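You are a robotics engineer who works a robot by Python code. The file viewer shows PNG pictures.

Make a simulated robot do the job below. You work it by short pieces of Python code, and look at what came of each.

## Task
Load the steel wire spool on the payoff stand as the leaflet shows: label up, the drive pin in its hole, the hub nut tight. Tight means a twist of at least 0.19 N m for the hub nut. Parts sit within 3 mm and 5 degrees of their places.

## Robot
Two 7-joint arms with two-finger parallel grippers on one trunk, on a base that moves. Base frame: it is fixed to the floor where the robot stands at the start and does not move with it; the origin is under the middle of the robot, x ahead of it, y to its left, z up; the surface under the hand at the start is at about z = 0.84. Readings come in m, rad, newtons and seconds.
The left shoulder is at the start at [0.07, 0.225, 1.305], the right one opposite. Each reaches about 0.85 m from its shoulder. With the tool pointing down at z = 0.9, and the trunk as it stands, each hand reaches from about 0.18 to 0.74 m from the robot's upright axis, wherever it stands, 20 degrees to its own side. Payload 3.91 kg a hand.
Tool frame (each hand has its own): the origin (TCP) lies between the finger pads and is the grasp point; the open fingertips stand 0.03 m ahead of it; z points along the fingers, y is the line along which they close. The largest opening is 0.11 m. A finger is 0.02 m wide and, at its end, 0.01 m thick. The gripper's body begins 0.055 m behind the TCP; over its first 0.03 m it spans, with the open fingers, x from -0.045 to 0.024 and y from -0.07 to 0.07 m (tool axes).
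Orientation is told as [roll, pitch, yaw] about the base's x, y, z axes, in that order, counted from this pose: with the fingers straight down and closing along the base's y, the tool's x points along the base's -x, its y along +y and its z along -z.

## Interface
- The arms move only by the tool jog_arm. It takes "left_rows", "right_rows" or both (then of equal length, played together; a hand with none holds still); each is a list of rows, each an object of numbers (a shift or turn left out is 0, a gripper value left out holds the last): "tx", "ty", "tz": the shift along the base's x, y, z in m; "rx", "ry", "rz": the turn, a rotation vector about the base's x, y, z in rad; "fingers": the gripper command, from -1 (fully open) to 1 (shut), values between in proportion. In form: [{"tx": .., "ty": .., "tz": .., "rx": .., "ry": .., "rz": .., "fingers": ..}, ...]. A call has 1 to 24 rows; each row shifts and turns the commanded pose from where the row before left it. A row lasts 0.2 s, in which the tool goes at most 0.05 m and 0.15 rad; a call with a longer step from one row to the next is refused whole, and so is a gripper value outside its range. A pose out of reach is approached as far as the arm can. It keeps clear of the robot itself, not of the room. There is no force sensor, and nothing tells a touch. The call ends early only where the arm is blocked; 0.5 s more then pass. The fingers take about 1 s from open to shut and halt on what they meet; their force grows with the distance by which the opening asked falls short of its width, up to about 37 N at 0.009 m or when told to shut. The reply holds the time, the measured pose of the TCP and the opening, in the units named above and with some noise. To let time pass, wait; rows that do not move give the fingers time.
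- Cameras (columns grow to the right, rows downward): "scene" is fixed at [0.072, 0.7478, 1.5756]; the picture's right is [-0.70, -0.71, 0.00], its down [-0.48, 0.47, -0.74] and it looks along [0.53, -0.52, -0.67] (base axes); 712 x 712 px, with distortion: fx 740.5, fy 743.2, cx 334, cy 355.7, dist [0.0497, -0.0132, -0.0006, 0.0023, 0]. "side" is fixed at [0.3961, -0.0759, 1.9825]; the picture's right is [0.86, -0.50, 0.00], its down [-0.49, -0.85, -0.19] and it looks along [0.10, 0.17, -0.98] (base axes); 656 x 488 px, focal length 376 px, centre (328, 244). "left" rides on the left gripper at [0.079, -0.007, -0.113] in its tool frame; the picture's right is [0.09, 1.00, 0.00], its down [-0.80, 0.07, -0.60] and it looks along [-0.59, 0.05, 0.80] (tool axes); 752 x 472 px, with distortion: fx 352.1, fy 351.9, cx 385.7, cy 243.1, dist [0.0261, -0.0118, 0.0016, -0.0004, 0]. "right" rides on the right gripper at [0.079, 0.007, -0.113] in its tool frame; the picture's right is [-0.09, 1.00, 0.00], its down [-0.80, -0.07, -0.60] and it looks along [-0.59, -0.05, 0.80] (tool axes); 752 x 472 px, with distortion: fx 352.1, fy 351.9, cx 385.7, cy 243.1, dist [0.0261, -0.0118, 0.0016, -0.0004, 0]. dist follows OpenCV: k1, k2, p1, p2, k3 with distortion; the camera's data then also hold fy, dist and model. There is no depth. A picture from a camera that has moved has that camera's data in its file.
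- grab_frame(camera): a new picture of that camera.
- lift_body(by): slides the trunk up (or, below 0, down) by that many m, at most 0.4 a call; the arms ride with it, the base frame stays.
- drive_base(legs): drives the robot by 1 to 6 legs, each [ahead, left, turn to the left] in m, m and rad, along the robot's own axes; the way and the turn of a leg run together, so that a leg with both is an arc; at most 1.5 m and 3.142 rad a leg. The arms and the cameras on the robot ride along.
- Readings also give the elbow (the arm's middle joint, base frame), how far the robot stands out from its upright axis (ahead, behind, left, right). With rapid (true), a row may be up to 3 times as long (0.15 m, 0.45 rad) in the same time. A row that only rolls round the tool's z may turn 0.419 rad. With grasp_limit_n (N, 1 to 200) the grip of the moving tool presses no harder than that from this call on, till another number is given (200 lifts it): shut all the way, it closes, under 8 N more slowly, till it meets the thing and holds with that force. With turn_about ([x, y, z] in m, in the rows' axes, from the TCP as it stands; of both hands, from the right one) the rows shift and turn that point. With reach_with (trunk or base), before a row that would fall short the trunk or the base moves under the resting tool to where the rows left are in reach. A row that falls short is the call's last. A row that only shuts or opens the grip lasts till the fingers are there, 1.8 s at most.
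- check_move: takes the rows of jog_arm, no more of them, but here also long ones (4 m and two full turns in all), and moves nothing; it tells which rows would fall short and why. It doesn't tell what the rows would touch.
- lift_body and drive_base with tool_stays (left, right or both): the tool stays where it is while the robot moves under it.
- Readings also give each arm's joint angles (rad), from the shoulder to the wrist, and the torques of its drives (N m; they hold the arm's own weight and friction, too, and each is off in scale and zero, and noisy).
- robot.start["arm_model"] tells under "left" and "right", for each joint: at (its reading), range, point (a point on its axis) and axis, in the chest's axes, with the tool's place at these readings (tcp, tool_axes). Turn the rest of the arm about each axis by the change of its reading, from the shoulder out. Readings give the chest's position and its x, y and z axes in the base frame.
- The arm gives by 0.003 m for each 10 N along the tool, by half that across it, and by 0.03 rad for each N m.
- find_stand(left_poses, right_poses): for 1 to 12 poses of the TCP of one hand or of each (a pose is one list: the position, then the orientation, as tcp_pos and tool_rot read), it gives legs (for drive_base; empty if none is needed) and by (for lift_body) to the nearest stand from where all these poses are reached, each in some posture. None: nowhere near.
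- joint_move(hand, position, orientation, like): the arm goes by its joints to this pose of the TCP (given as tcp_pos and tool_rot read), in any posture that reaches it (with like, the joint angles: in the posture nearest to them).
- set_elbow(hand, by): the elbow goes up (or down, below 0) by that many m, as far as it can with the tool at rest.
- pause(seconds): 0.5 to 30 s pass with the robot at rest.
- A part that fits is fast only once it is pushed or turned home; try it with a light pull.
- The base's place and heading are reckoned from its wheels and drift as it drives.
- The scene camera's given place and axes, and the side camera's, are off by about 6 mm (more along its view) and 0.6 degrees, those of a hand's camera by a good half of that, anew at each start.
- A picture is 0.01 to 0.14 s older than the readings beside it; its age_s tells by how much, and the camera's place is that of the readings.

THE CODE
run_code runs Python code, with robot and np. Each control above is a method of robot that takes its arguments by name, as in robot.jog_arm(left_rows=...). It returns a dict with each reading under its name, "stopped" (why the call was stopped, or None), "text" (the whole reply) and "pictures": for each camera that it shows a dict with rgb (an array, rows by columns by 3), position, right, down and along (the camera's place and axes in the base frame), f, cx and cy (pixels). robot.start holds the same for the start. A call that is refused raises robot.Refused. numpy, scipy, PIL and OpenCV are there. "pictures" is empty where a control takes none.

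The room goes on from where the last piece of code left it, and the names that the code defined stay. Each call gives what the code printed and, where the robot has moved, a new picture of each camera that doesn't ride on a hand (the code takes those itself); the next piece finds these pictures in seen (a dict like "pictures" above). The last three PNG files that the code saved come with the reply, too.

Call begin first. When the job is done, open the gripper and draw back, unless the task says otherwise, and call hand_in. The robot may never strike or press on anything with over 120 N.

Request:
begin()

```text
The code runs in /workdir/runs/start0.
t: 0.0
left_tcp_pos: [0.3939, 0.3411, 1.1816]
left_tool_rot: [-0.002, 0.002, 0.0]
left_width: 0.1099
left_joint angles: [-0.209, 2.183, 0.391, 2.079, -1.358, 0.576, 2.332]
left_joint torques: [9.43, 7.56, 6.81, -4.15, 0.03, 0.05, -0.12]
left_elbow: [0.1251, 0.4629, 1.4741]
right_tcp_pos: [0.4413, -0.0341, 1.1846]
right_tool_rot: [-0.002, 0.002, 0.001]
right_width: 0.1101
right_joint angles: [2.625, 0.119, -2.36, 1.866, -0.684, 0.838, -3.005]
right_joint torques: [11.82, 3.0, 2.57, -5.94, 0.04, 0.1, 0.09]
right_elbow: [0.2336, -0.2462, 1.5584]
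trunk travel left (down, up): [-0.8, 0.14]
robot x, y, heading: [0.0022, 0.0007, -0.001]
stands out: [0.488, 0.265, 0.55, 0.314]
chest position: [0.005, 0.0024, 1.3041]
chest axes: [[1.0, 0.0, -0.0033], [0.0, 1.0, -0.0015], [0.0033, 0.0015, 1.0]]
at 0 s; pictures: scene, side
```

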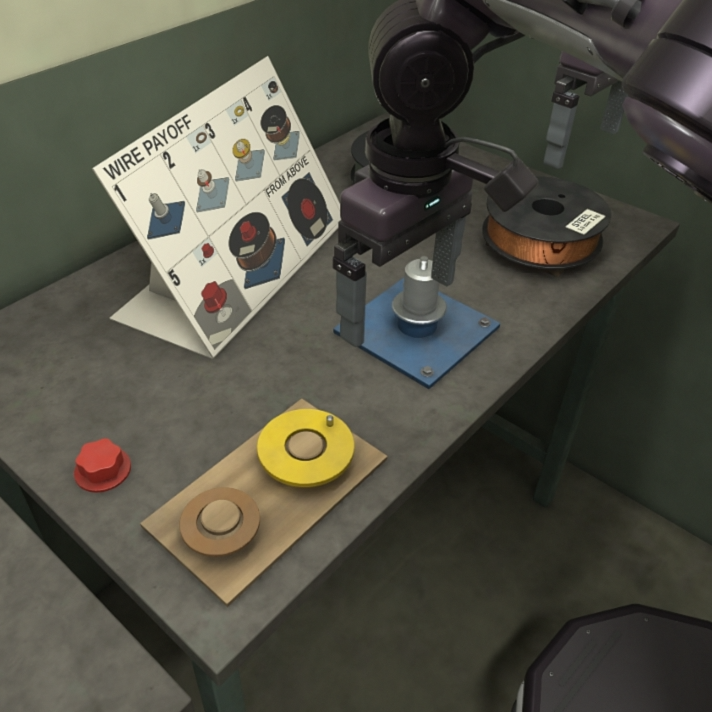

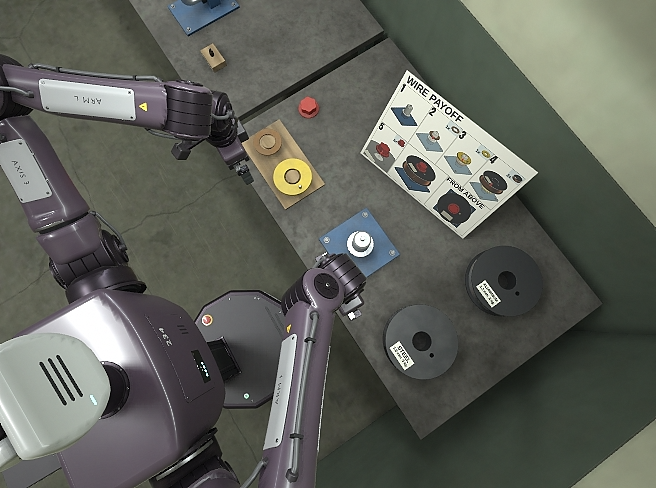

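```python
from PIL import Image
import cv2, json
print(robot.start.keys())
print({k:(v if k!='pictures' else None) for k,v in robot.start.items()})
P={}
for c in ['scene','side','left','right']:
    r=robot.grab_frame(camera=c)
    P[c]=r['pictures'][c]
    print(c,{k:v for k,v in P[c].items() if k!='rgb'})
im=Image.fromarray(P['scene']['rgb']).crop((80,40,360,370)).resize((1120,1320),Image.LANCZOS); im.save('a.png')
Image.fromarray(P['left']['rgb']).save('l.png');Image.fromarray(P['right']['rgb']).save('r.png')
```

```text
dict_keys(['stopped', 'text', 't', 'left_tcp_pos', 'left_tool_rot', 'left_width', 'left_joint angles', 'left_joint torques', 'left_elbow', 'right_tcp_pos', 'right_tool_rot', 'right_width', 'right_joint angles', 'right_joint torques', 'right_elbow', 'trunk travel left (down, up)', 'robot x, y, heading', 'stands out', 'chest position', 'chest axes', 'pictures', 'arm_model'])
{'stopped': None, 'text': 't: 0.0\nleft_tcp_pos: [0.3939, 0.3411, 1.1816]\nleft_tool_rot: [-0.002, 0.002, 0.0]\nleft_width: 0.1099\nleft_joint angles: [-0.209, 2.183, 0.391, 2.079, -1.358, 0.576, 2.332]\nleft_joint torques: [9.43, 7.56, 6.81, -4.15, 0.03, 0.05, -0.12]\nleft_elbow: [0.1251, 0.4629, 1.4741]\nright_tcp_pos: [0.4413, -0.0341, 1.1846]\nright_tool_rot: [-0.002, 0.002, 0.001]\nright_width: 0.1101\nright_joint angles: [2.625, 0.119, -2.36, 1.866, -0.684, 0.838, -3.005]\nright_joint torques: [11.82, 3.0, 2.57, -5.94, 0.04, 0.1, 0.09]\nright_elbow: [0.2336, -0.2462, 1.5584]\ntrunk travel left (down, up): [-0.8, 0.14]\nrobot x, y, heading: [0.0022, 0.0007, -0.001]\nstands out: [0.488, 0.265, 0.55, 0.314]\nchest position: [0.005, 0.0024, 1.3041]\nchest axes: [[1.0, 0.0, -0.0033], [0.0, 1.0, -0.0015], [0.0033, 0.0015, 1.0]]', 't': 0.0, 'left_tcp_pos': [0.3939, 0.3411, 1.1816],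 'left_tool_rot': [-0.002, 0.002, 0.0], 'left_width': 0.1099, 'left_joint angles': [-0.209, 2.183, 0.391, 2.079, -1.358, 0.576, 2.332], 'left_joint torques': [9.43, 7.56, 6.81, -4.15, 0.03, 0.05, -0.12], 'left_elbow': [0.1251, 0.4629, 1.4741], 'right_tcp_pos': [0.4413, -0.0341, 1.1846], 'right_tool_rot': [-0.002, 0.002, 0.001], 'right_width': 0.1101, 'right_joint angles': [2.625, 0.119, -2.36, 1.866, -0.684, 0.838, -3.005], 'right_joint torques': [11.82, 3.0, 2.57, -5.94, 0.04, 0.1, 0.09], 'right_elbow': [0.2336, -0.2462, 1.5584], 'trunk travel left (down, up)': [-0.8, 0.14], 'robot x, y, heading': [0.0022, 0.0007, -0.001], 'stands out': [0.488, 0.265, 0.55, 0.314], 'chest position': [0.005, 0.0024, 1.3041], 'chest axes': [[1.0, 0.0, -0.0033], [0.0, 1.0, -0.0015], [0.0033, 0.0015, 1.0]], 'pictures': None, 'arm_model': {'left': {'at': [-0.20961, 2.18393, 0.39095, 2.07956, -1.35752, 0.57596, 2.33124], 'range': [[-1.15192, 2.96706], [-0.40143, 2.56563], [-2.56563, 2.56563], [0.03491, 2.51327], [-1.46608, 1.46608], [-2.00713, 2.00713], [-3.00197, 3.00197]], 'point': [[0.0656, 0.1531, 0.0006], [0.0656, 0.2231, 0.0007], [0.0762, 0.2966, 0.0515], [0.1204, 0.4638, 0.1724], [0.3566, 0.3079, 0.1337], [0.3852, 0.3376, 0.0711], [0.3855, 0.3377, 0.0161]], 'axis': [[0.0, -1.0, -0.0015], [0.9788, 0.0003, -0.2048], [-0.1179, -0.817, -0.5644], [0.2181, 0.5332, -0.8174], [-0.5748, -0.6067, -0.5491], [-0.7247, 0.6891, -0.0028], [-0.0057, -0.002, 1.0]], 'slides': [False, False, False, False, False, False, False], 'tcp': [0.3862, 0.338, -0.1189], 'tool_axes': [[-1.0, -0.0002, -0.0057], [-0.0003, 1.0, 0.002], [0.0057, 0.002, -1.0]]}, 'right': {'at': [2.62515, 0.11868, -2.35899, 1.86611, -0.68382, 0.83846, -3.00563], 'range': [[-1.15192, 2.96706], [-0.40143, 2.56563], [-2.56563, 2.56563], [0.03491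, 2.51327], [-1.46608, 1.46608], [-2.00713, 2.00713], [-3.00197, 3.00197]], 'point': [[0.0656, -0.1569, 0.0002], [0.0656, -0.2269, 0.0001], [0.1095, -0.2377, 0.0779], [0.2251, -0.2488, 0.2541], [0.3774, -0.0461, 0.1225], [0.4329, -0.0384, 0.0727], [0.4333, -0.0383, 0.0177]], 'axis': [[0.0, -1.0, -0.0015], [0.8712, 0.0007, -0.491], [0.4875, -0.1198, 0.8649], [-0.5731, 0.7034, 0.4204], [0.6581, 0.0894, 0.7476], [-0.1358, 0.9907, 0.0011], [0.0058, 0.0019, -1.0]], 'slides': [False, False, False, False, False, False, False], 'tcp': [0.434, -0.0381, -0.1173], 'tool_axes': [[-1.0, -0.0002, -0.0058], [-0.0002, 1.0, 0.0019], [0.0058, 0.0019, -1.0]]}}}
scene {'position': array([0.072 , 0.7478, 1.5756]), 'right': array([-0.7009, -0.7132,  0.    ]), 'down': array([-0.4801,  0.4718, -0.7396]), 'along': array([ 0.5275, -0.5184, -0.6731]), 'f': 740.5, 'cx': 334.0, 'cy': 355.7, 'fy': 743.2, 'dist': array([ 0.0497, -0.0132, -0.0006,  0.0023,  0.    ]), 'model': 'radial', 'age_s': 0.023}
side {'position': array([ 0.3961, -0.0759,  1.9825]), 'right': array([ 0.8642, -0.5031,  0.    ]), 'down': array([-0.4935, -0.8478, -0.1943]), 'along': array([ 0.0977,  0.1679, -0.9809]), 'f': 376.1, 'cx': 328.0, 'cy': 244.0, 'age_s': 0.025}
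left {'position': array([0.3164, 0.3357, 1.2953]), 'right': array([-0.0895,  0.996 , -0.0024]), 'down': array([0.8009, 0.0734, 0.5943]), 'along': array([ 0.5921,  0.0513, -0.8042]), 'f': 352.1, 'cx': 385.7, 'cy': 243.1, 'fy': 351.9, 'dist': array([ 0.0261, -0.0118,  0.0016, -0.0004,  0.    ]), 'model': 'radial', 'age_s': 0.031}
right {'position': array([ 0.3635, -0.027 ,  1.2973]), 'right': array([ 0.0887,  0.996 , -0.0021]), 'down': array([ 0.8013, -0.0702,  0.5942]), 'along': array([ 0.5917, -0.0544, -0.8044]), 'f': 352.1, 'cx': 385.7, 'cy': 243.1, 'fy': 351.9, 'dist': array([ 0.0261, -0.0118,  0.0016, -0.0004,  0.    ]), 'model': 'radial', 'age_s': 0.043}
at 0 s; pictures: a.png, l.png, r.png
```

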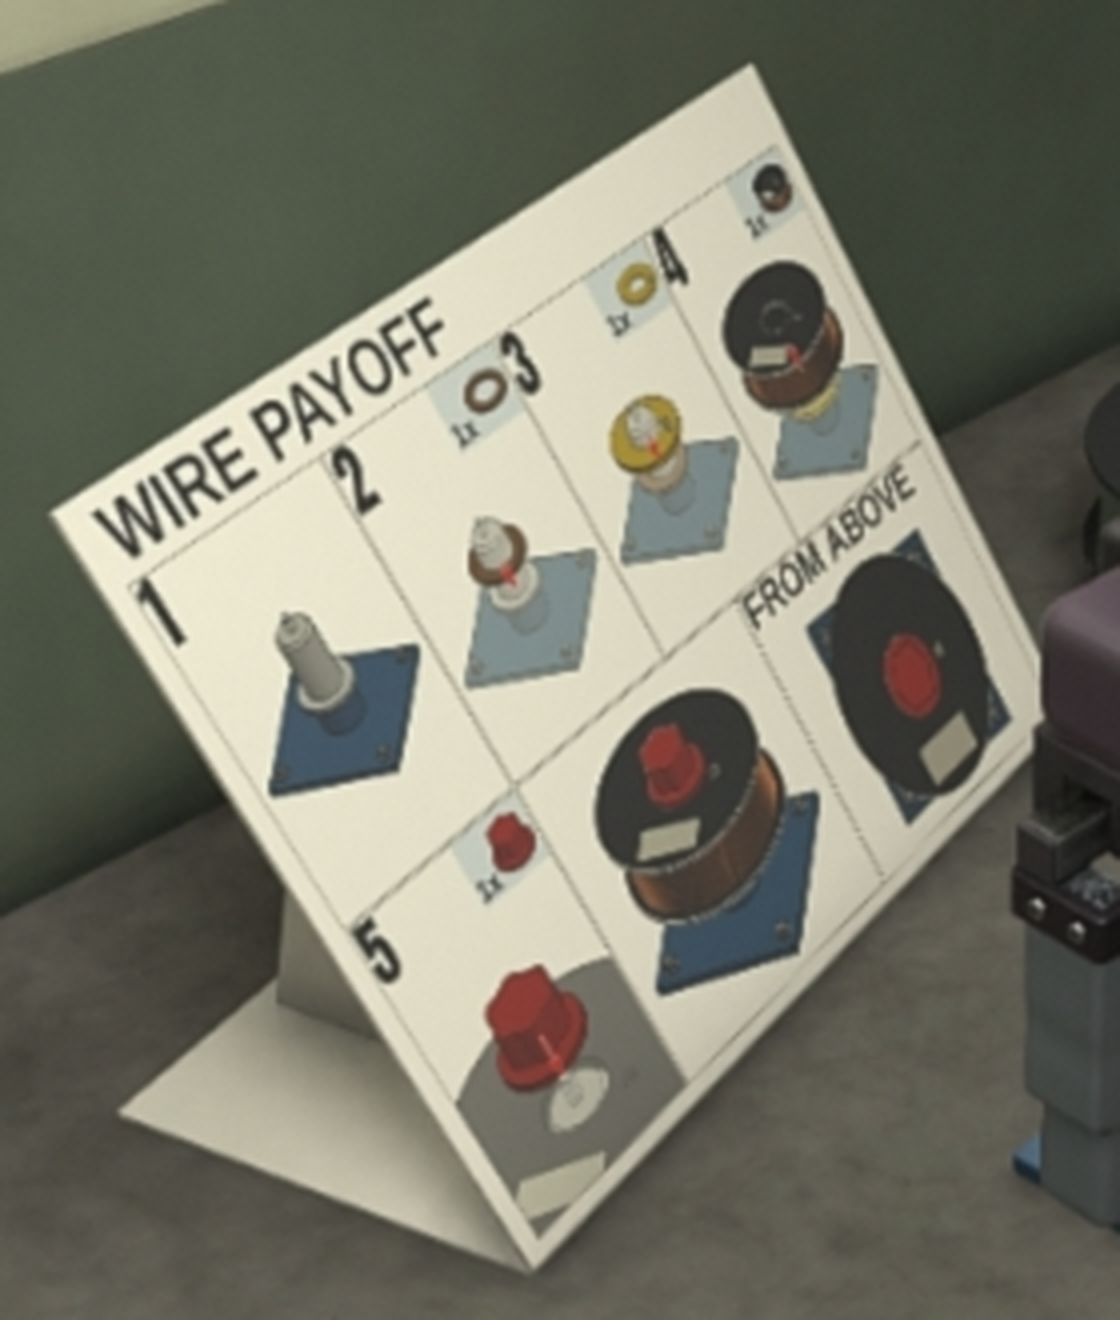

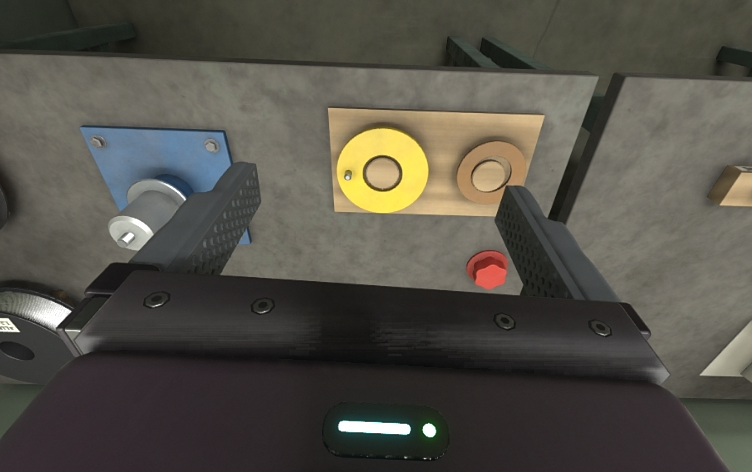

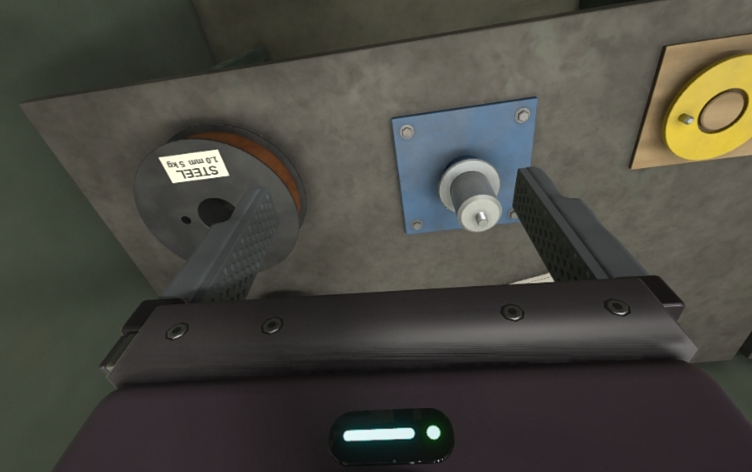

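```python
from scipy.spatial.transform import Rotation as Rot
from scipy.optimize import least_squares
def KD(p):
    K=np.array([[p['f'],0,p['cx']],[0,p.get('fy',p['f']),p['cy']],[0,0,1.]])
    return K,np.array(p.get('dist',np.zeros(5)),float)
def RM(p):
    M=np.array([p['right'],p['down'],p['along']],float)
    u,s,vt=np.linalg.svd(M); return u@vt
def ray(p,uv):
    K,D=KD(p); n=cv2.undistortPoints(np.array(uv,float).reshape(-1,1,2),K,D).reshape(-1,2)
    d=np.c_[n,np.ones(len(n))]@RM(p)
    d/=np.linalg.norm(d,axis=1)[:,None]
    return d if np.ndim(uv)>1 else d[0]
def onz(p,uv,z):
    d=ray(p,uv); o=np.array(p['position'])
    return o+d*((z-o[2])/d[...,2])[...,None]
def proj(p,X):
    K,D=KD(p); Xc=(np.array(X,float).reshape(-1,3)-p['position'])@RM(p).T
    uv=cv2.projectPoints(Xc,np.zeros(3),np.zeros(3),K,D)[0].reshape(-1,2)
    return uv if np.ndim(X)>1 else uv[0]
def tri(*obs):
    A=np.zeros((3,3));b=np.zeros(3)
    for p,uv in obs:
        d=ray(p,uv);M=np.eye(3)-np.outer(d,d);A+=M;b+=M@p['position']
    X=np.linalg.solve(A,b)
    return X,[np.round(proj(p,X)-uv,1) for p,uv in obs]
def crop(p,box,s,name,grid=True):
    from PIL import ImageDraw
    rgb=p['rgb'] if isinstance(p,dict) else p
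    im=Image.fromarray(rgb).crop(box); im=im.resize((int(im.width*s),int(im.height*s)),Image.BICUBIC)
    if grid:
        d=ImageDraw.Draw(im); st=20 if s>=3 else 50
        for x in range((box[0]//st+1)*st,box[2],st):
            X=(x+.5-box[0])*s; d.line([(X,0),(X,8)],fill=(0,255,255)); d.text((X+2,8),str(x),fill=(0,255,255))
        for y in range((box[1]//st+1)*st,box[3],st):
            Y=(y+.5-box[1])*s; d.line([(0,Y),(8,Y)],fill=(0,255,255)); d.text((10,Y-5),str(y),fill=(0,255,255))
    im.save(name); return im
np.set_printoptions(precision=4,suppress=True,linewidth=160)
print('stud',tri((P['scene'],(424,260)),(P['left'],(126,240)),(P['right'],(482,219)),(P['side'],(362,240))))
print('pin',tri((P['scene'],(330,418)),(P['left'],(347,177)),(P['right'],(684,119))))
print('peg y',tri((P['scene'],(306,444)),(P['left'],(382,174)),(P['right'],(723,111)),(P['side'],(292,176))))
print('peg b',tri((P['scene'],(220,515)),(P['left'],(489,176)),(P['side'],(267,142))))
print('nut',tri((P['scene'],(99,455)),(P['left'],(490,275)),(P['side'],(308,104))))
print('spool',tri((P['scene'],(548,206)),(P['right'],(216,213)),(P['side'],(422,341))))
print('corner',tri((P['scene'],(678,228)),(P['right'],(20,103)),(P['side'],(421,438))))
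print('corner2',tri((P['scene'],(217,674)),(P['left'],(597,76))))
print('spool2',onz(P['side'],(507,280),0.9))
crop(P['side'],(340,50,600,400),4,'a.png')
crop(P['scene'],(330,150,630,400),4,'b.png')
crop(P['scene'],(60,380,400,620),4,'c.png')
```

```text
stud (array([0.5842, 0.0603, 0.9717]), [array([4.4, 6.6]), array([-2.1,  5.1]), array([1.2, 3.5]), array([ 0.3, -0.4])])
pin (array([0.524 , 0.3031, 0.8847]), [array([4.3, 4.7]), array([-0.4,  3.6]), array([1.2, 2.9])])
peg y (array([0.5186, 0.3502, 0.8793]), [array([4.1, 4. ]), array([1.6, 3.9]), array([4.1, 1. ]), array([1. , 1.1])])
peg b (array([0.5069, 0.4894, 0.884 ]), [array([6.2, 3.2]), array([3.8, 4.2]), array([1. , 0.1])])
nut (array([0.6825, 0.5399, 0.8771]), [array([4.2, 4.7]), array([3.2, 5.5]), array([0.7, 1.2])])
spool (array([ 0.5844, -0.257 ,  0.926 ]), [array([3.3, 3.6]), array([2.4, 8.3]), array([-0.8,  0.6])])
corner (array([ 0.4528, -0.4902,  0.8412]), [array([2.2, 1.5]), array([2.4, 6.9]), array([-1.3,  0.2])])
corner2 (array([0.3889, 0.5932, 0.8413]), [array([4.7, 3. ]), array([0.4, 4.9])])
spool2 [ 0.8962 -0.2412  0.9   ]
at 0 s; pictures: a.png, b.png, c.png
```

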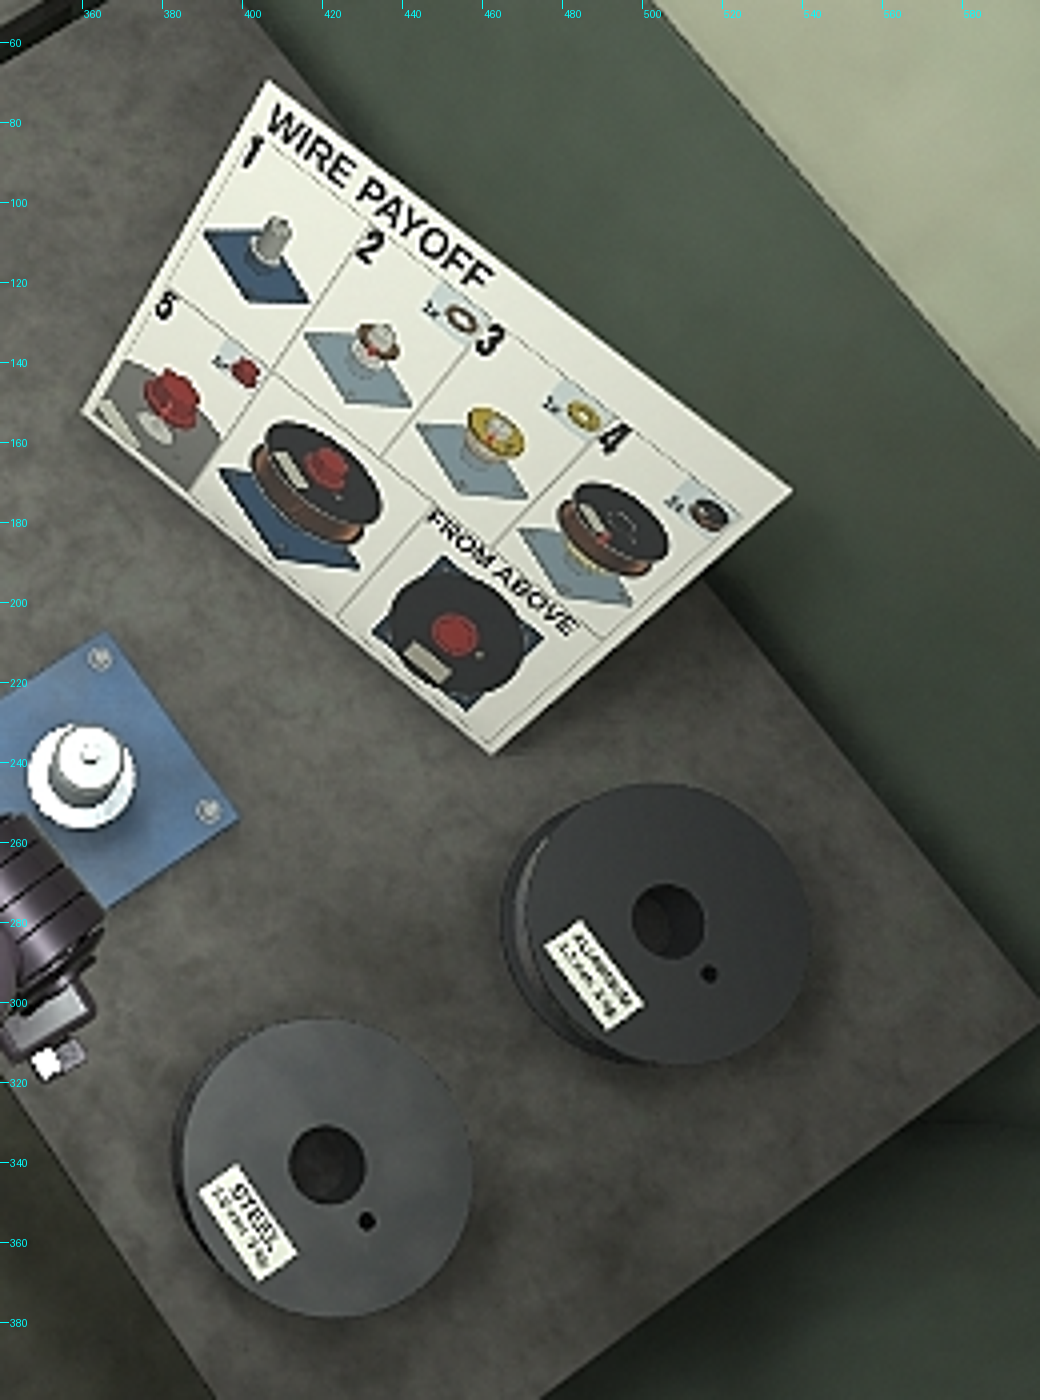

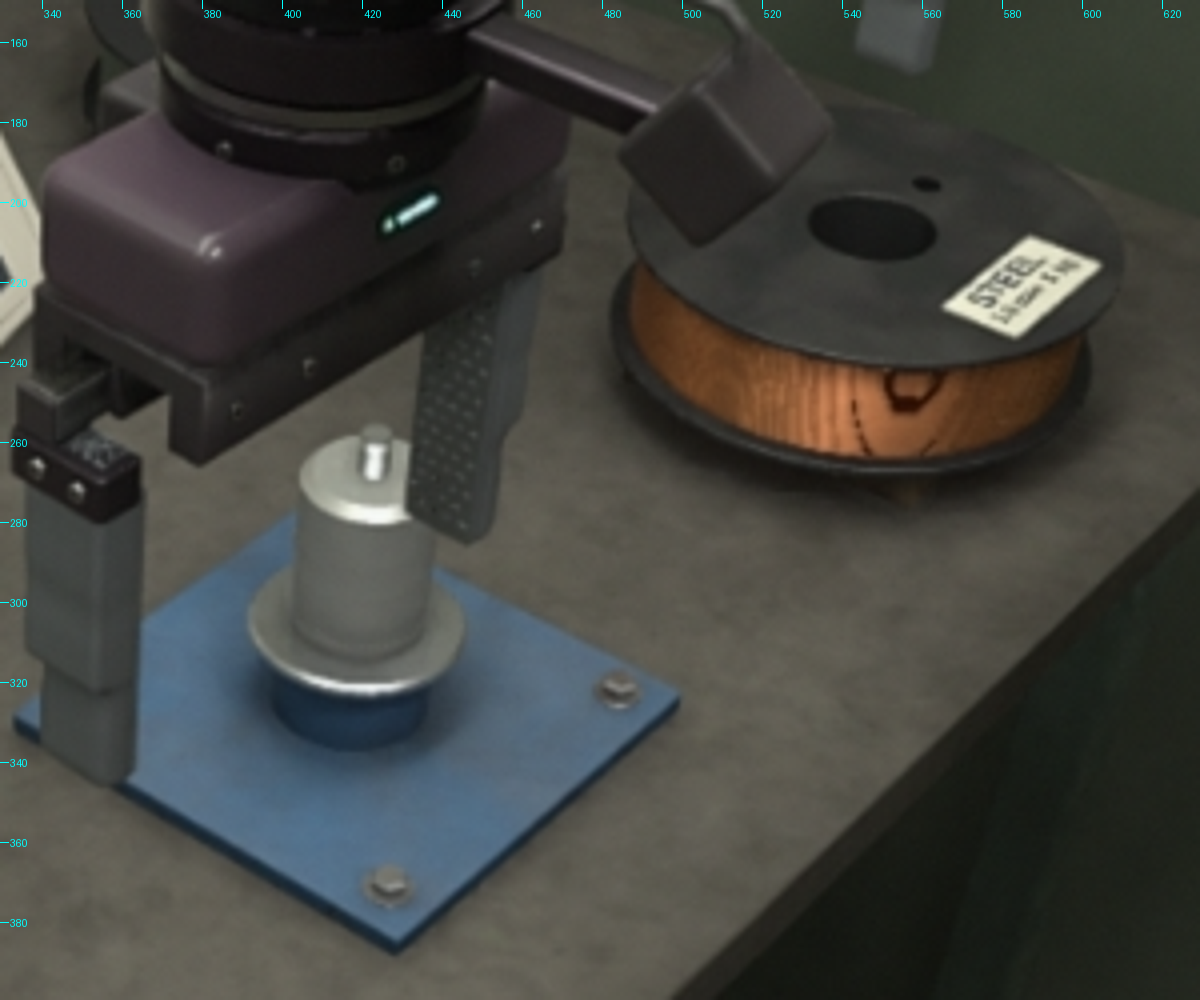

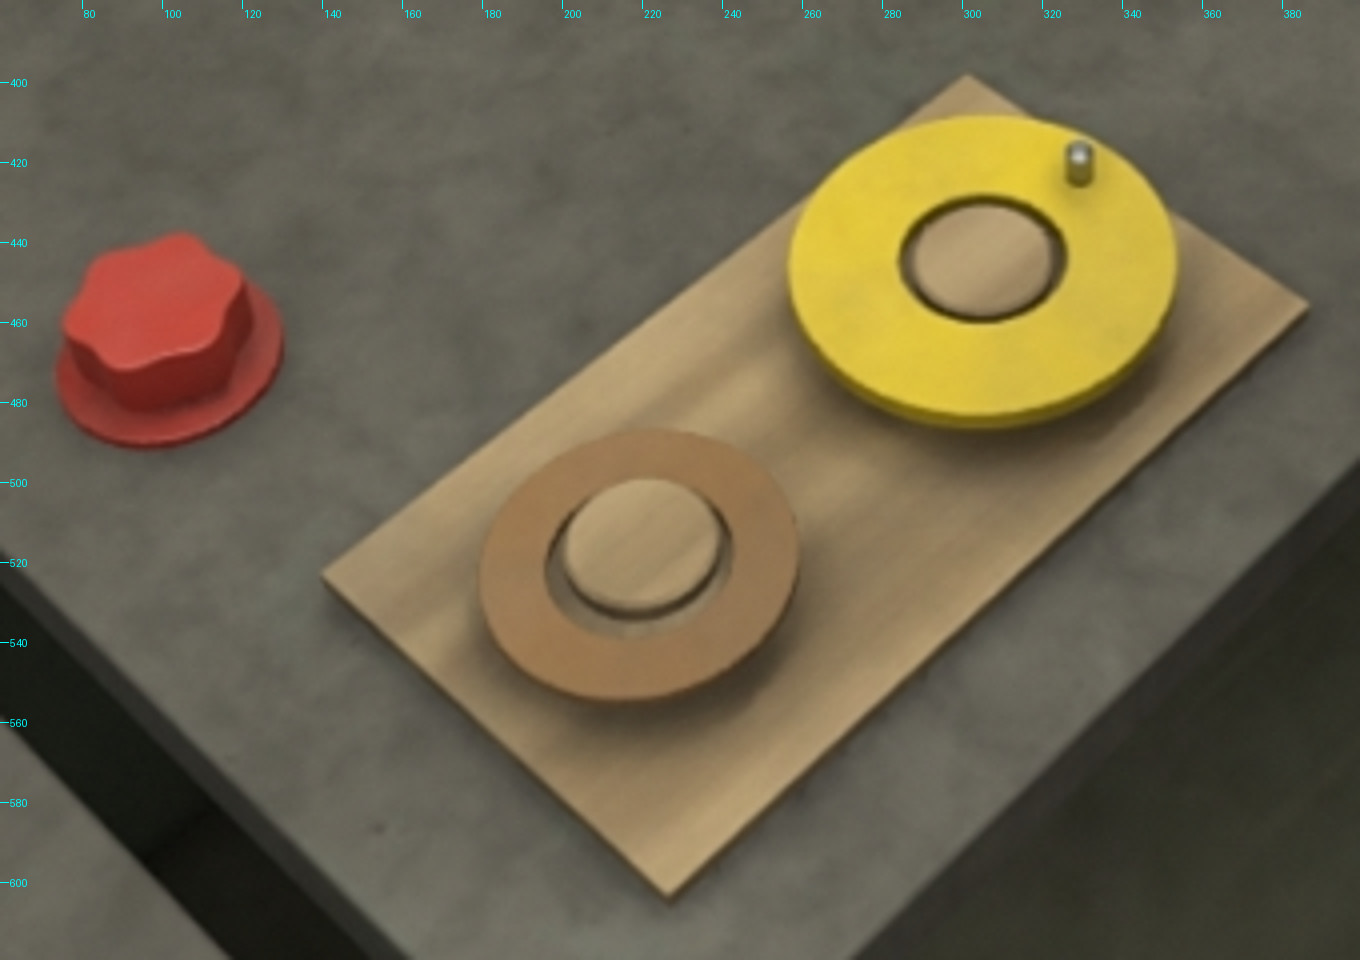

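```python
R0=np.diag([-1.,1,-1])
def rpy2R(a): return Rot.from_euler('xyz',a).as_matrix()@R0
def R2rpy(R): return Rot.from_matrix(R@R0).as_euler('xyz')
S={'r':robot.grab_frame(camera='side')}
print(S['r'].keys())
def upd(r):
    if 'left_tcp_pos' in r: S['r']=r
    return r
def read():
    return upd(robot.grab_frame(camera='side'))
def pose(h,r=None):
    r=r or S['r']; return np.array(r[h+'_tcp_pos']),rpy2R(r[h+'_tool_rot'])
def show(r=None):
    r=r or S['r']
    for h in ('left','right'):
        print(h,np.array(r[h+'_tcp_pos']),np.array(r[h+'_tool_rot']),'w',r[h+'_width'],'q',r[h+'_joint angles'],'tau',r[h+'_joint torques'],'elb',r[h+'_elbow'])
    print('t',r['t'],'stopped',r['stopped'],'base',r['robot x, y, heading'],'chest',r['chest position'])
def mkrows(dp,rv,n,f=None):
    rows=[]
    for i in range(n):
        d=dict(tx=float(dp[0]/n),ty=float(dp[1]/n),tz=float(dp[2]/n),rx=float(rv[0]/n),ry=float(rv[1]/n),rz=float(rv[2]/n))
        if f is not None: d['fingers']=float(f)
        rows.append(d)
    return rows
def delta(h,p,R):
    p0,Rc=pose(h)
    dp=np.zeros(3) if p is None else np.array(p)-p0
    rv=np.zeros(3) if R is None else Rot.from_matrix(R@Rc.T).as_rotvec()
    return dp,rv
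def jog(h,dp=(0,0,0),rv=(0,0,0),v=0.03,w=0.12,f=None,**kw):
    dp=np.array(dp,float);rv=np.array(rv,float)
    n=max(1,int(np.ceil(max(np.linalg.norm(dp)/v,np.linalg.norm(rv)/w))))
    rows=mkrows(dp,rv,n,f)
    for i in range(0,n,24):
        r=upd(robot.jog_arm(**{h+'_rows':rows[i:i+24]},**kw))
        if r['stopped']: print('STOPPED',r['stopped']); break
    return r
def goto(h,p=None,R=None,**kw):
    dp,rv=delta(h,p,R); return jog(h,dp,rv,**kw)
def chk(h,p=None,R=None):
    dp,rv=delta(h,p,R)
    r=robot.check_move(**{h+'_rows':mkrows(dp,rv,8)}); print(r['text']); return r
def snap(c,name=None):
    r=robot.grab_frame(camera=c); upd(r); p=r['pictures'][c]
    if c in('left','right') and c+'_tcp_pos' in r:
        p['tcp'],p['R']=pose(c,r); p['base']=r['robot x, y, heading']
    p['cam']=c
    if name: Image.fromarray(p['rgb']).save(name)
    return p
print(S['r']['text'])
r=chk('left',[0.55,0.24,1.15],rpy2R([0,-0.6,0]))
```

```text
dict_keys(['stopped', 'text', 'taken', 'pictures'])
taken
Traceback (most recent call last):
  File "code3", line 52, in <module>
    r=chk('left',[0.55,0.24,1.15],rpy2R([0,-0.6,0]))
  File "code3", line 42, in chk
    dp,rv=delta(h,p,R)
          ~~~~~^^^^^^^
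  File "code3", line 27, in delta
    p0,Rc=pose(h)
          ~~~~^^^
  File "code3", line 13, in pose
    r=r or S['r']; return np.array(r[h+'_tcp_pos']),rpy2R(r[h+'_tool_rot'])
                                   ~^^^^^^^^^^^^^^
KeyError: 'left_tcp_pos'
at 0 s; pictures: none, as the robot has not moved
```

```python
def read(s=0.5): return upd(robot.pause(seconds=s))
def snap(c,name=None):
    r=robot.grab_frame(camera=c); p=r['pictures'][c]
    if c in('left','right'): p['tcp'],p['R']=pose(c)
    p['base']=S['r']['robot x, y, heading']; p['cam']=c
    if name: Image.fromarray(p['rgb']).save(name)
    return p
read(); show()
r=chk('left',[0.58,0.24,1.13],rpy2R([0,-0.5,0]))
r=goto('left',[0.58,0.24,1.13],rpy2R([0,-0.5,0])); show(); print(r['pictures'].keys())
p=snap('left')
Image.fromarray(p['rgb'][::-1,::-1]).resize((1504,944),Image.BICUBIC).save('a.png')
```

```text
left [0.3939 0.3408 1.1817] [-0.002  0.002  0.   ] w 0.1099 q [-0.211, 2.185, 0.391, 2.079, -1.358, 0.578, 2.332] tau [8.97, 8.35, 6.84, -4.25, 0.06, 0.0, -0.09] elb [0.1251, 0.4629, 1.4741]
right [ 0.4412 -0.0343  1.185 ] [-0.002  0.002  0.001] w 0.1101 q [2.625, 0.119, -2.36, 1.866, -0.684, 0.841, -3.007] tau [12.03, 2.95, 2.44, -5.94, 0.1, 0.1, 0.06] elb [0.2287, -0.2456, 1.5554]
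t 0.5 stopped None base [0.0022, 0.0007, -0.001] chest [0.005, 0.0024, 1.3041]
every row is in reach
left [0.5809 0.2398 1.1327] [ 0.    -0.495  0.003] w 0.1099 q [-0.792, 2.403, 0.737, 1.857, -0.901, 0.028, 2.613] tau [15.76, 2.89, 7.68, -3.71, 0.46, -0.42, -0.05] elb [0.244, 0.4165, 1.4581]
right [ 0.4417 -0.0345  1.1848] [-0.002  0.002  0.001] w 0.1101 q [2.627, 0.119, -2.358, 1.868, -0.684, 0.84, -3.004] tau [11.65, 3.08, 2.65, -5.43, 0.07, 0.09, 0.12] elb [0.2287, -0.2456, 1.5554]
t 3.1 stopped None base [0.0022, 0.0007, -0.001] chest [0.0065, 0.0019, 1.3055]
dict_keys([])
at 3 s; pictures: scene, side, a.png
```

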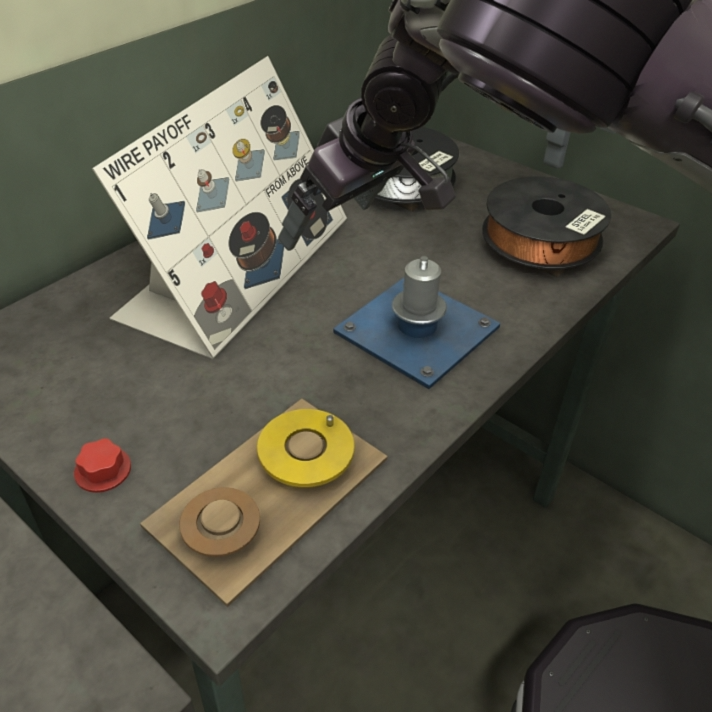

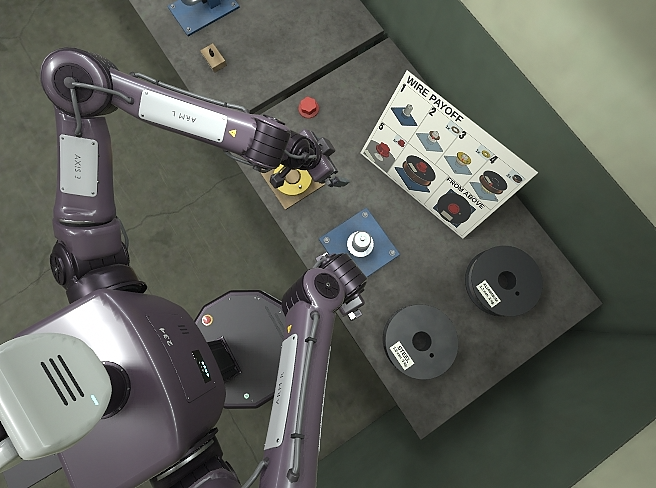

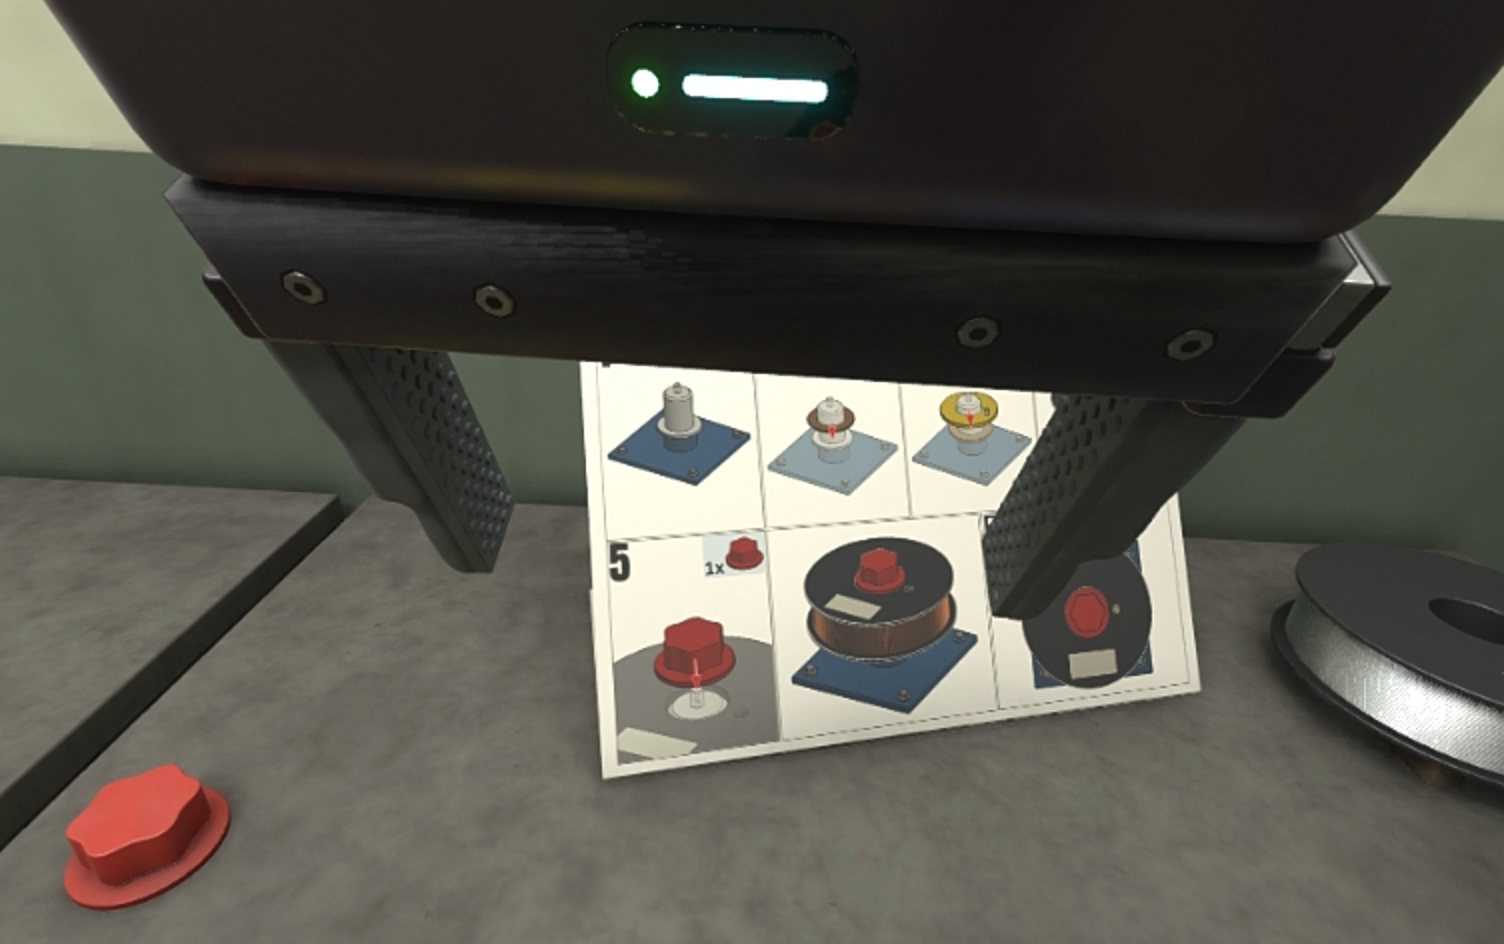

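```python
r=chk('left',[0.70,0.19,1.11],rpy2R([0,-0.7,0]))
r=goto('left',[0.70,0.19,1.11],rpy2R([0,-0.7,0])); show()
p=snap('left')
Image.fromarray(p['rgb'][::-1,::-1]).crop((150,170,650,472)).resize((1500,906),Image.BICUBIC).save('a.png')
```

```text
left hand would fall short: row 8 (row 8: joint 1, 2 at its end (1 is at the shoulder); short by 0.013 m and 0.017 rad; another posture of the arm reaches the last pose; with reach_with the robot looks for a place from which the rows are in reach)
left [0.6859 0.1927 1.1111] [ 0.    -0.685 -0.002] w 0.1099 q [-1.141, 2.559, 0.974, 1.518, -0.82, -0.18, 2.501] tau [19.69, 0.81, 7.85, -3.33, 1.0, -0.59, -0.07] elb [0.3119, 0.3784, 1.4031]
right [ 0.4409 -0.0342  1.185 ] [-0.002  0.002  0.001] w 0.1101 q [2.628, 0.119, -2.356, 1.871, -0.686, 0.838, -3.002] tau [12.33, 3.8, 2.67, -5.37, 0.04, 0.05, 0.1] elb [0.2292, -0.245, 1.5578]
t 4.6 stopped None base [0.0022, 0.0007, -0.001] chest [0.0068, 0.0019, 1.3056]
at 5 s; pictures: scene, side, a.png
```

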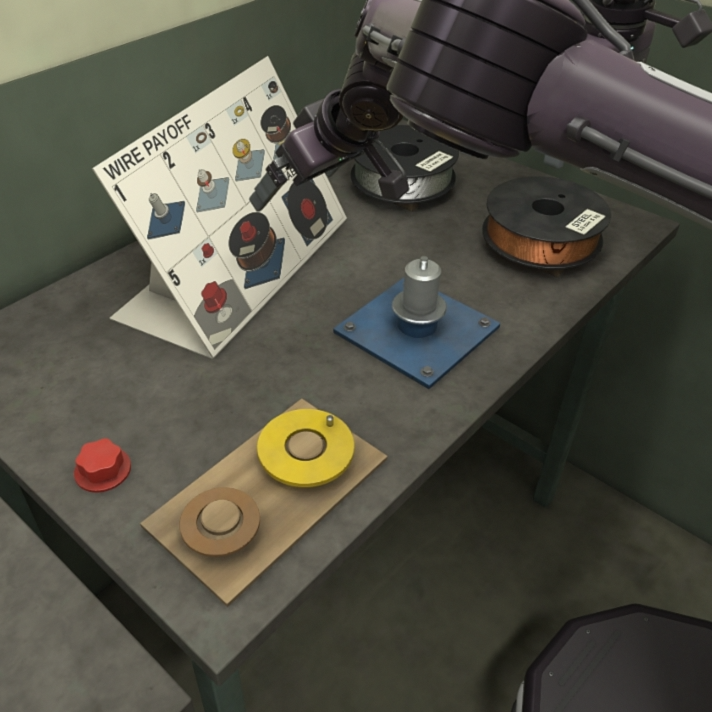

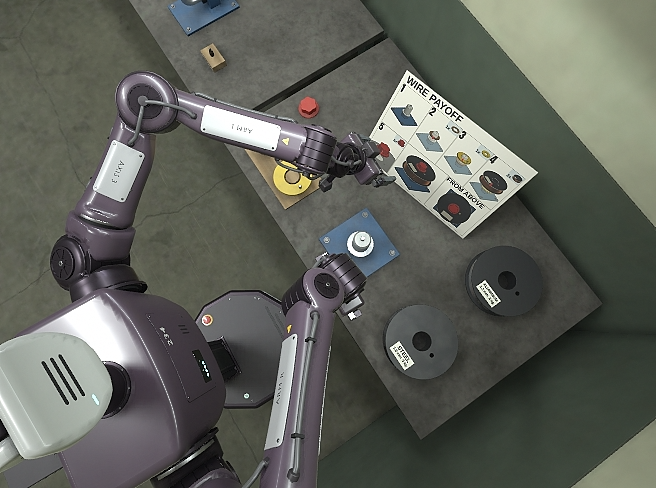

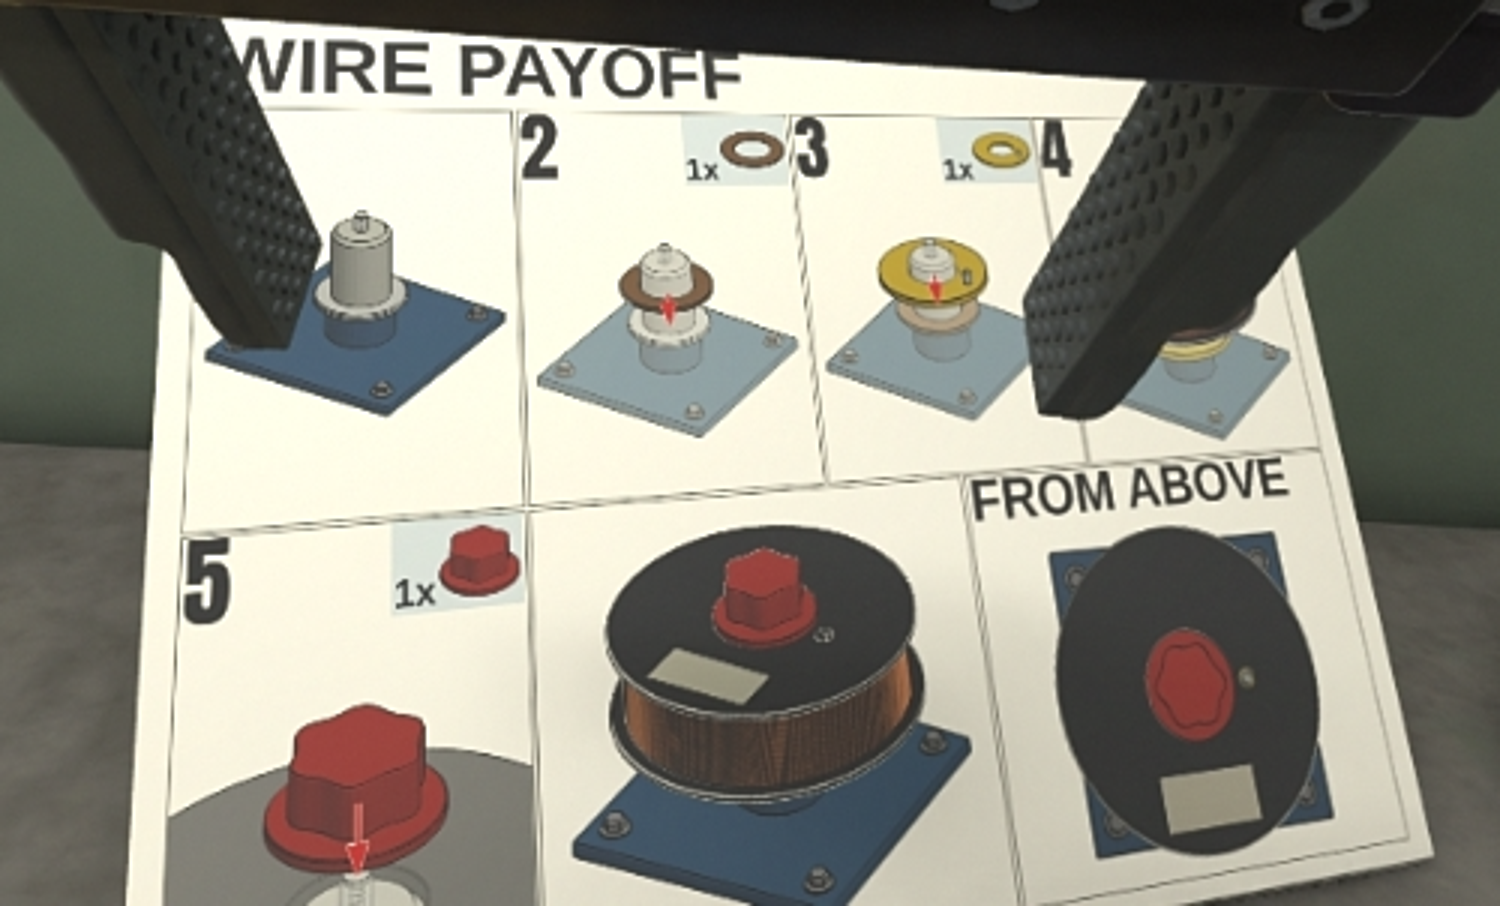

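```python
V={}
def view(h,p,rpy,name):
    dp,rv=delta(h,p,rpy2R(rpy))
    t=robot.check_move(**{h+'_rows':mkrows(dp,rv,8)})['text']
    if 'every row' not in t: print(name,t); return None
    goto(h,p,rpy2R(rpy),v=0.04); read(0.6)
    V[name]=snap(h,name+'.png'); print(name,pose(h)[0],R2rpy(pose(h)[1]),S['r'][h+'_joint angles']); return V[name]
goto('left',[0.55,0.27,1.13],rpy2R([0,-0.3,0]))
view('left',[0.50,0.42,1.05],[0,0,0],'L1')
view('left',[0.44,0.42,1.02],[0,-0.35,0],'L2')
view('left',[0.52,0.44,1.05],[0,0,-0.9],'L3')
view('left',[0.52,0.40,1.05],[0,0,-1.57],'L4')
```

```text
L1 [0.5007 0.4196 1.0534] [ 0.001 -0.003 -0.005] [-0.859, 2.204, 0.545, 1.564, -1.148, 0.394, 2.068]
L2 [0.4359 0.4204 1.0173] [ 0.002 -0.344  0.002] [-0.501, 1.501, 0.422, 2.0, -1.199, -0.22, 1.918]
L3 [0.5204 0.4406 1.0525] [-0.005 -0.01  -0.899] [-0.866, 2.295, 0.426, 1.449, -1.037, 0.511, 1.15]
L4 [0.5204 0.3998 1.0489] [ 0.007  0.004 -1.569] [-0.822, 2.393, 0.353, 1.562, -0.915, 0.515, 0.665]
at 16 s; pictures: scene, side, L2.png, L3.png, L4.png
```

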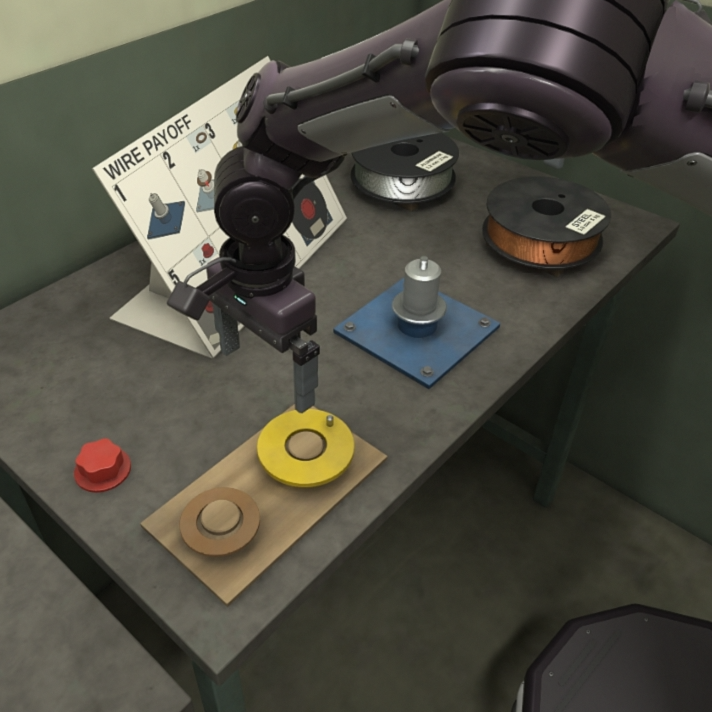

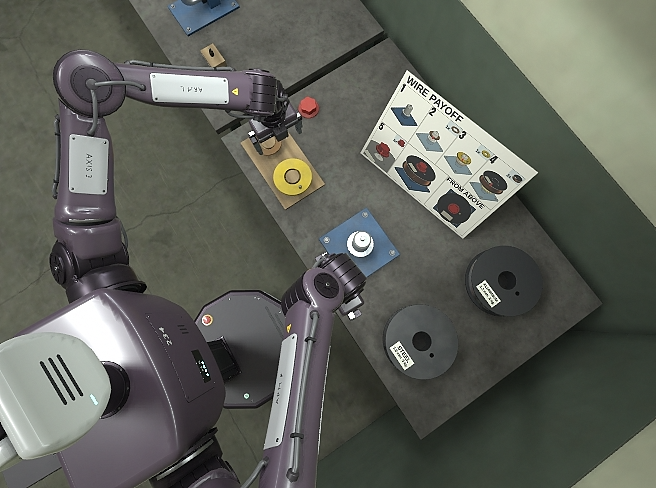

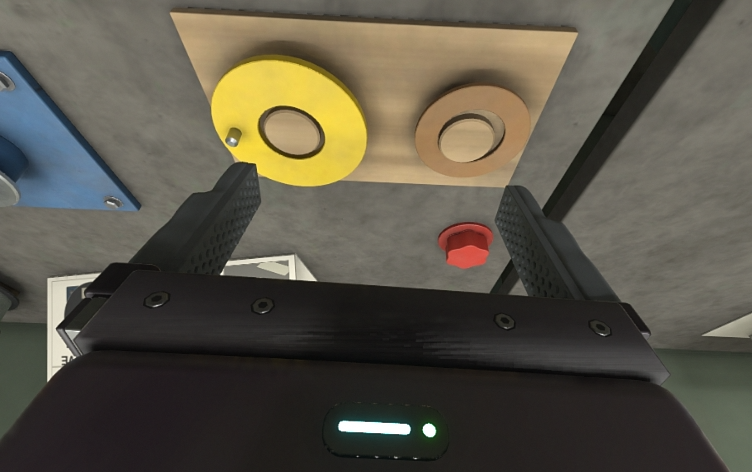

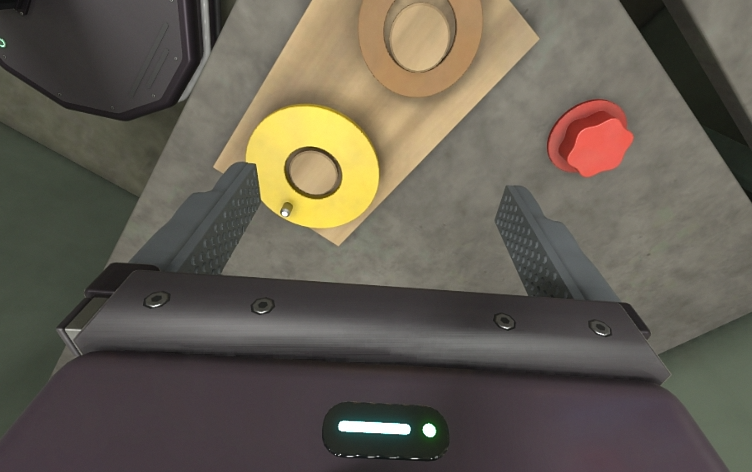

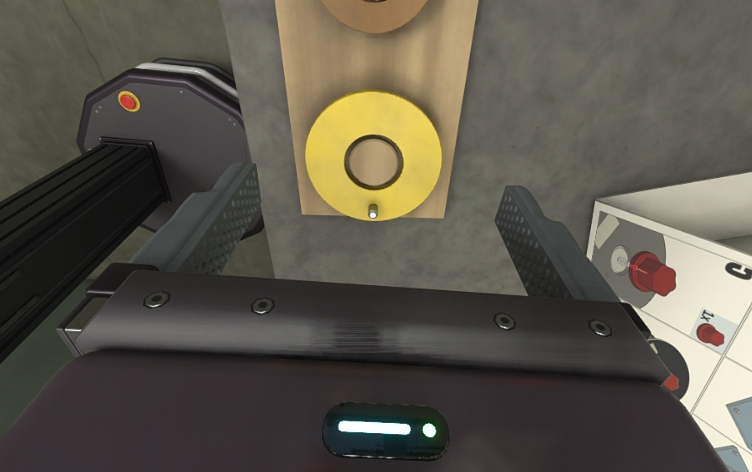

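```python
view('left',[0.51,0.41,1.06],[0,0,-2.4],'L5')
view('left',[0.49,0.42,1.06],[0,0,-3.1],'L6')
view('left',[0.51,0.46,1.03],[0,0,-1.57],'L7')
view('left',[0.51,0.42,1.05],[0,0,0.6],'L8')
view('left',[0.42,0.42,0.98],[0,-0.6,0],'L9')
```

```text
L5 [0.5111 0.4095 1.0598] [-0.001 -0.003 -2.399] [-0.752, 2.4, 0.279, 1.588, -0.895, 0.557, -0.173]
L6 [0.4921 0.4183 1.0598] [ 0.001  0.    -3.097] [-0.677, 2.356, 0.22, 1.656, -0.895, 0.531, -0.883]
L7 [0.5085 0.462  1.0311] [-0.002  0.002 -1.577] [-0.911, 2.229, 0.454, 1.433, -1.056, 0.45, 0.412]
L8 [0.5101 0.4202 1.0485] [0.002 0.006 0.598] [-0.953, 2.203, 0.644, 1.494, -1.196, 0.377, 2.63]
L9 [0.4206 0.4196 0.9813] [-0.004 -0.599  0.003] [-0.796, 1.08, 0.637, 2.119, -0.906, -0.449, 1.513]
at 33 s; pictures: scene, side, L7.png, L8.png, L9.png
```

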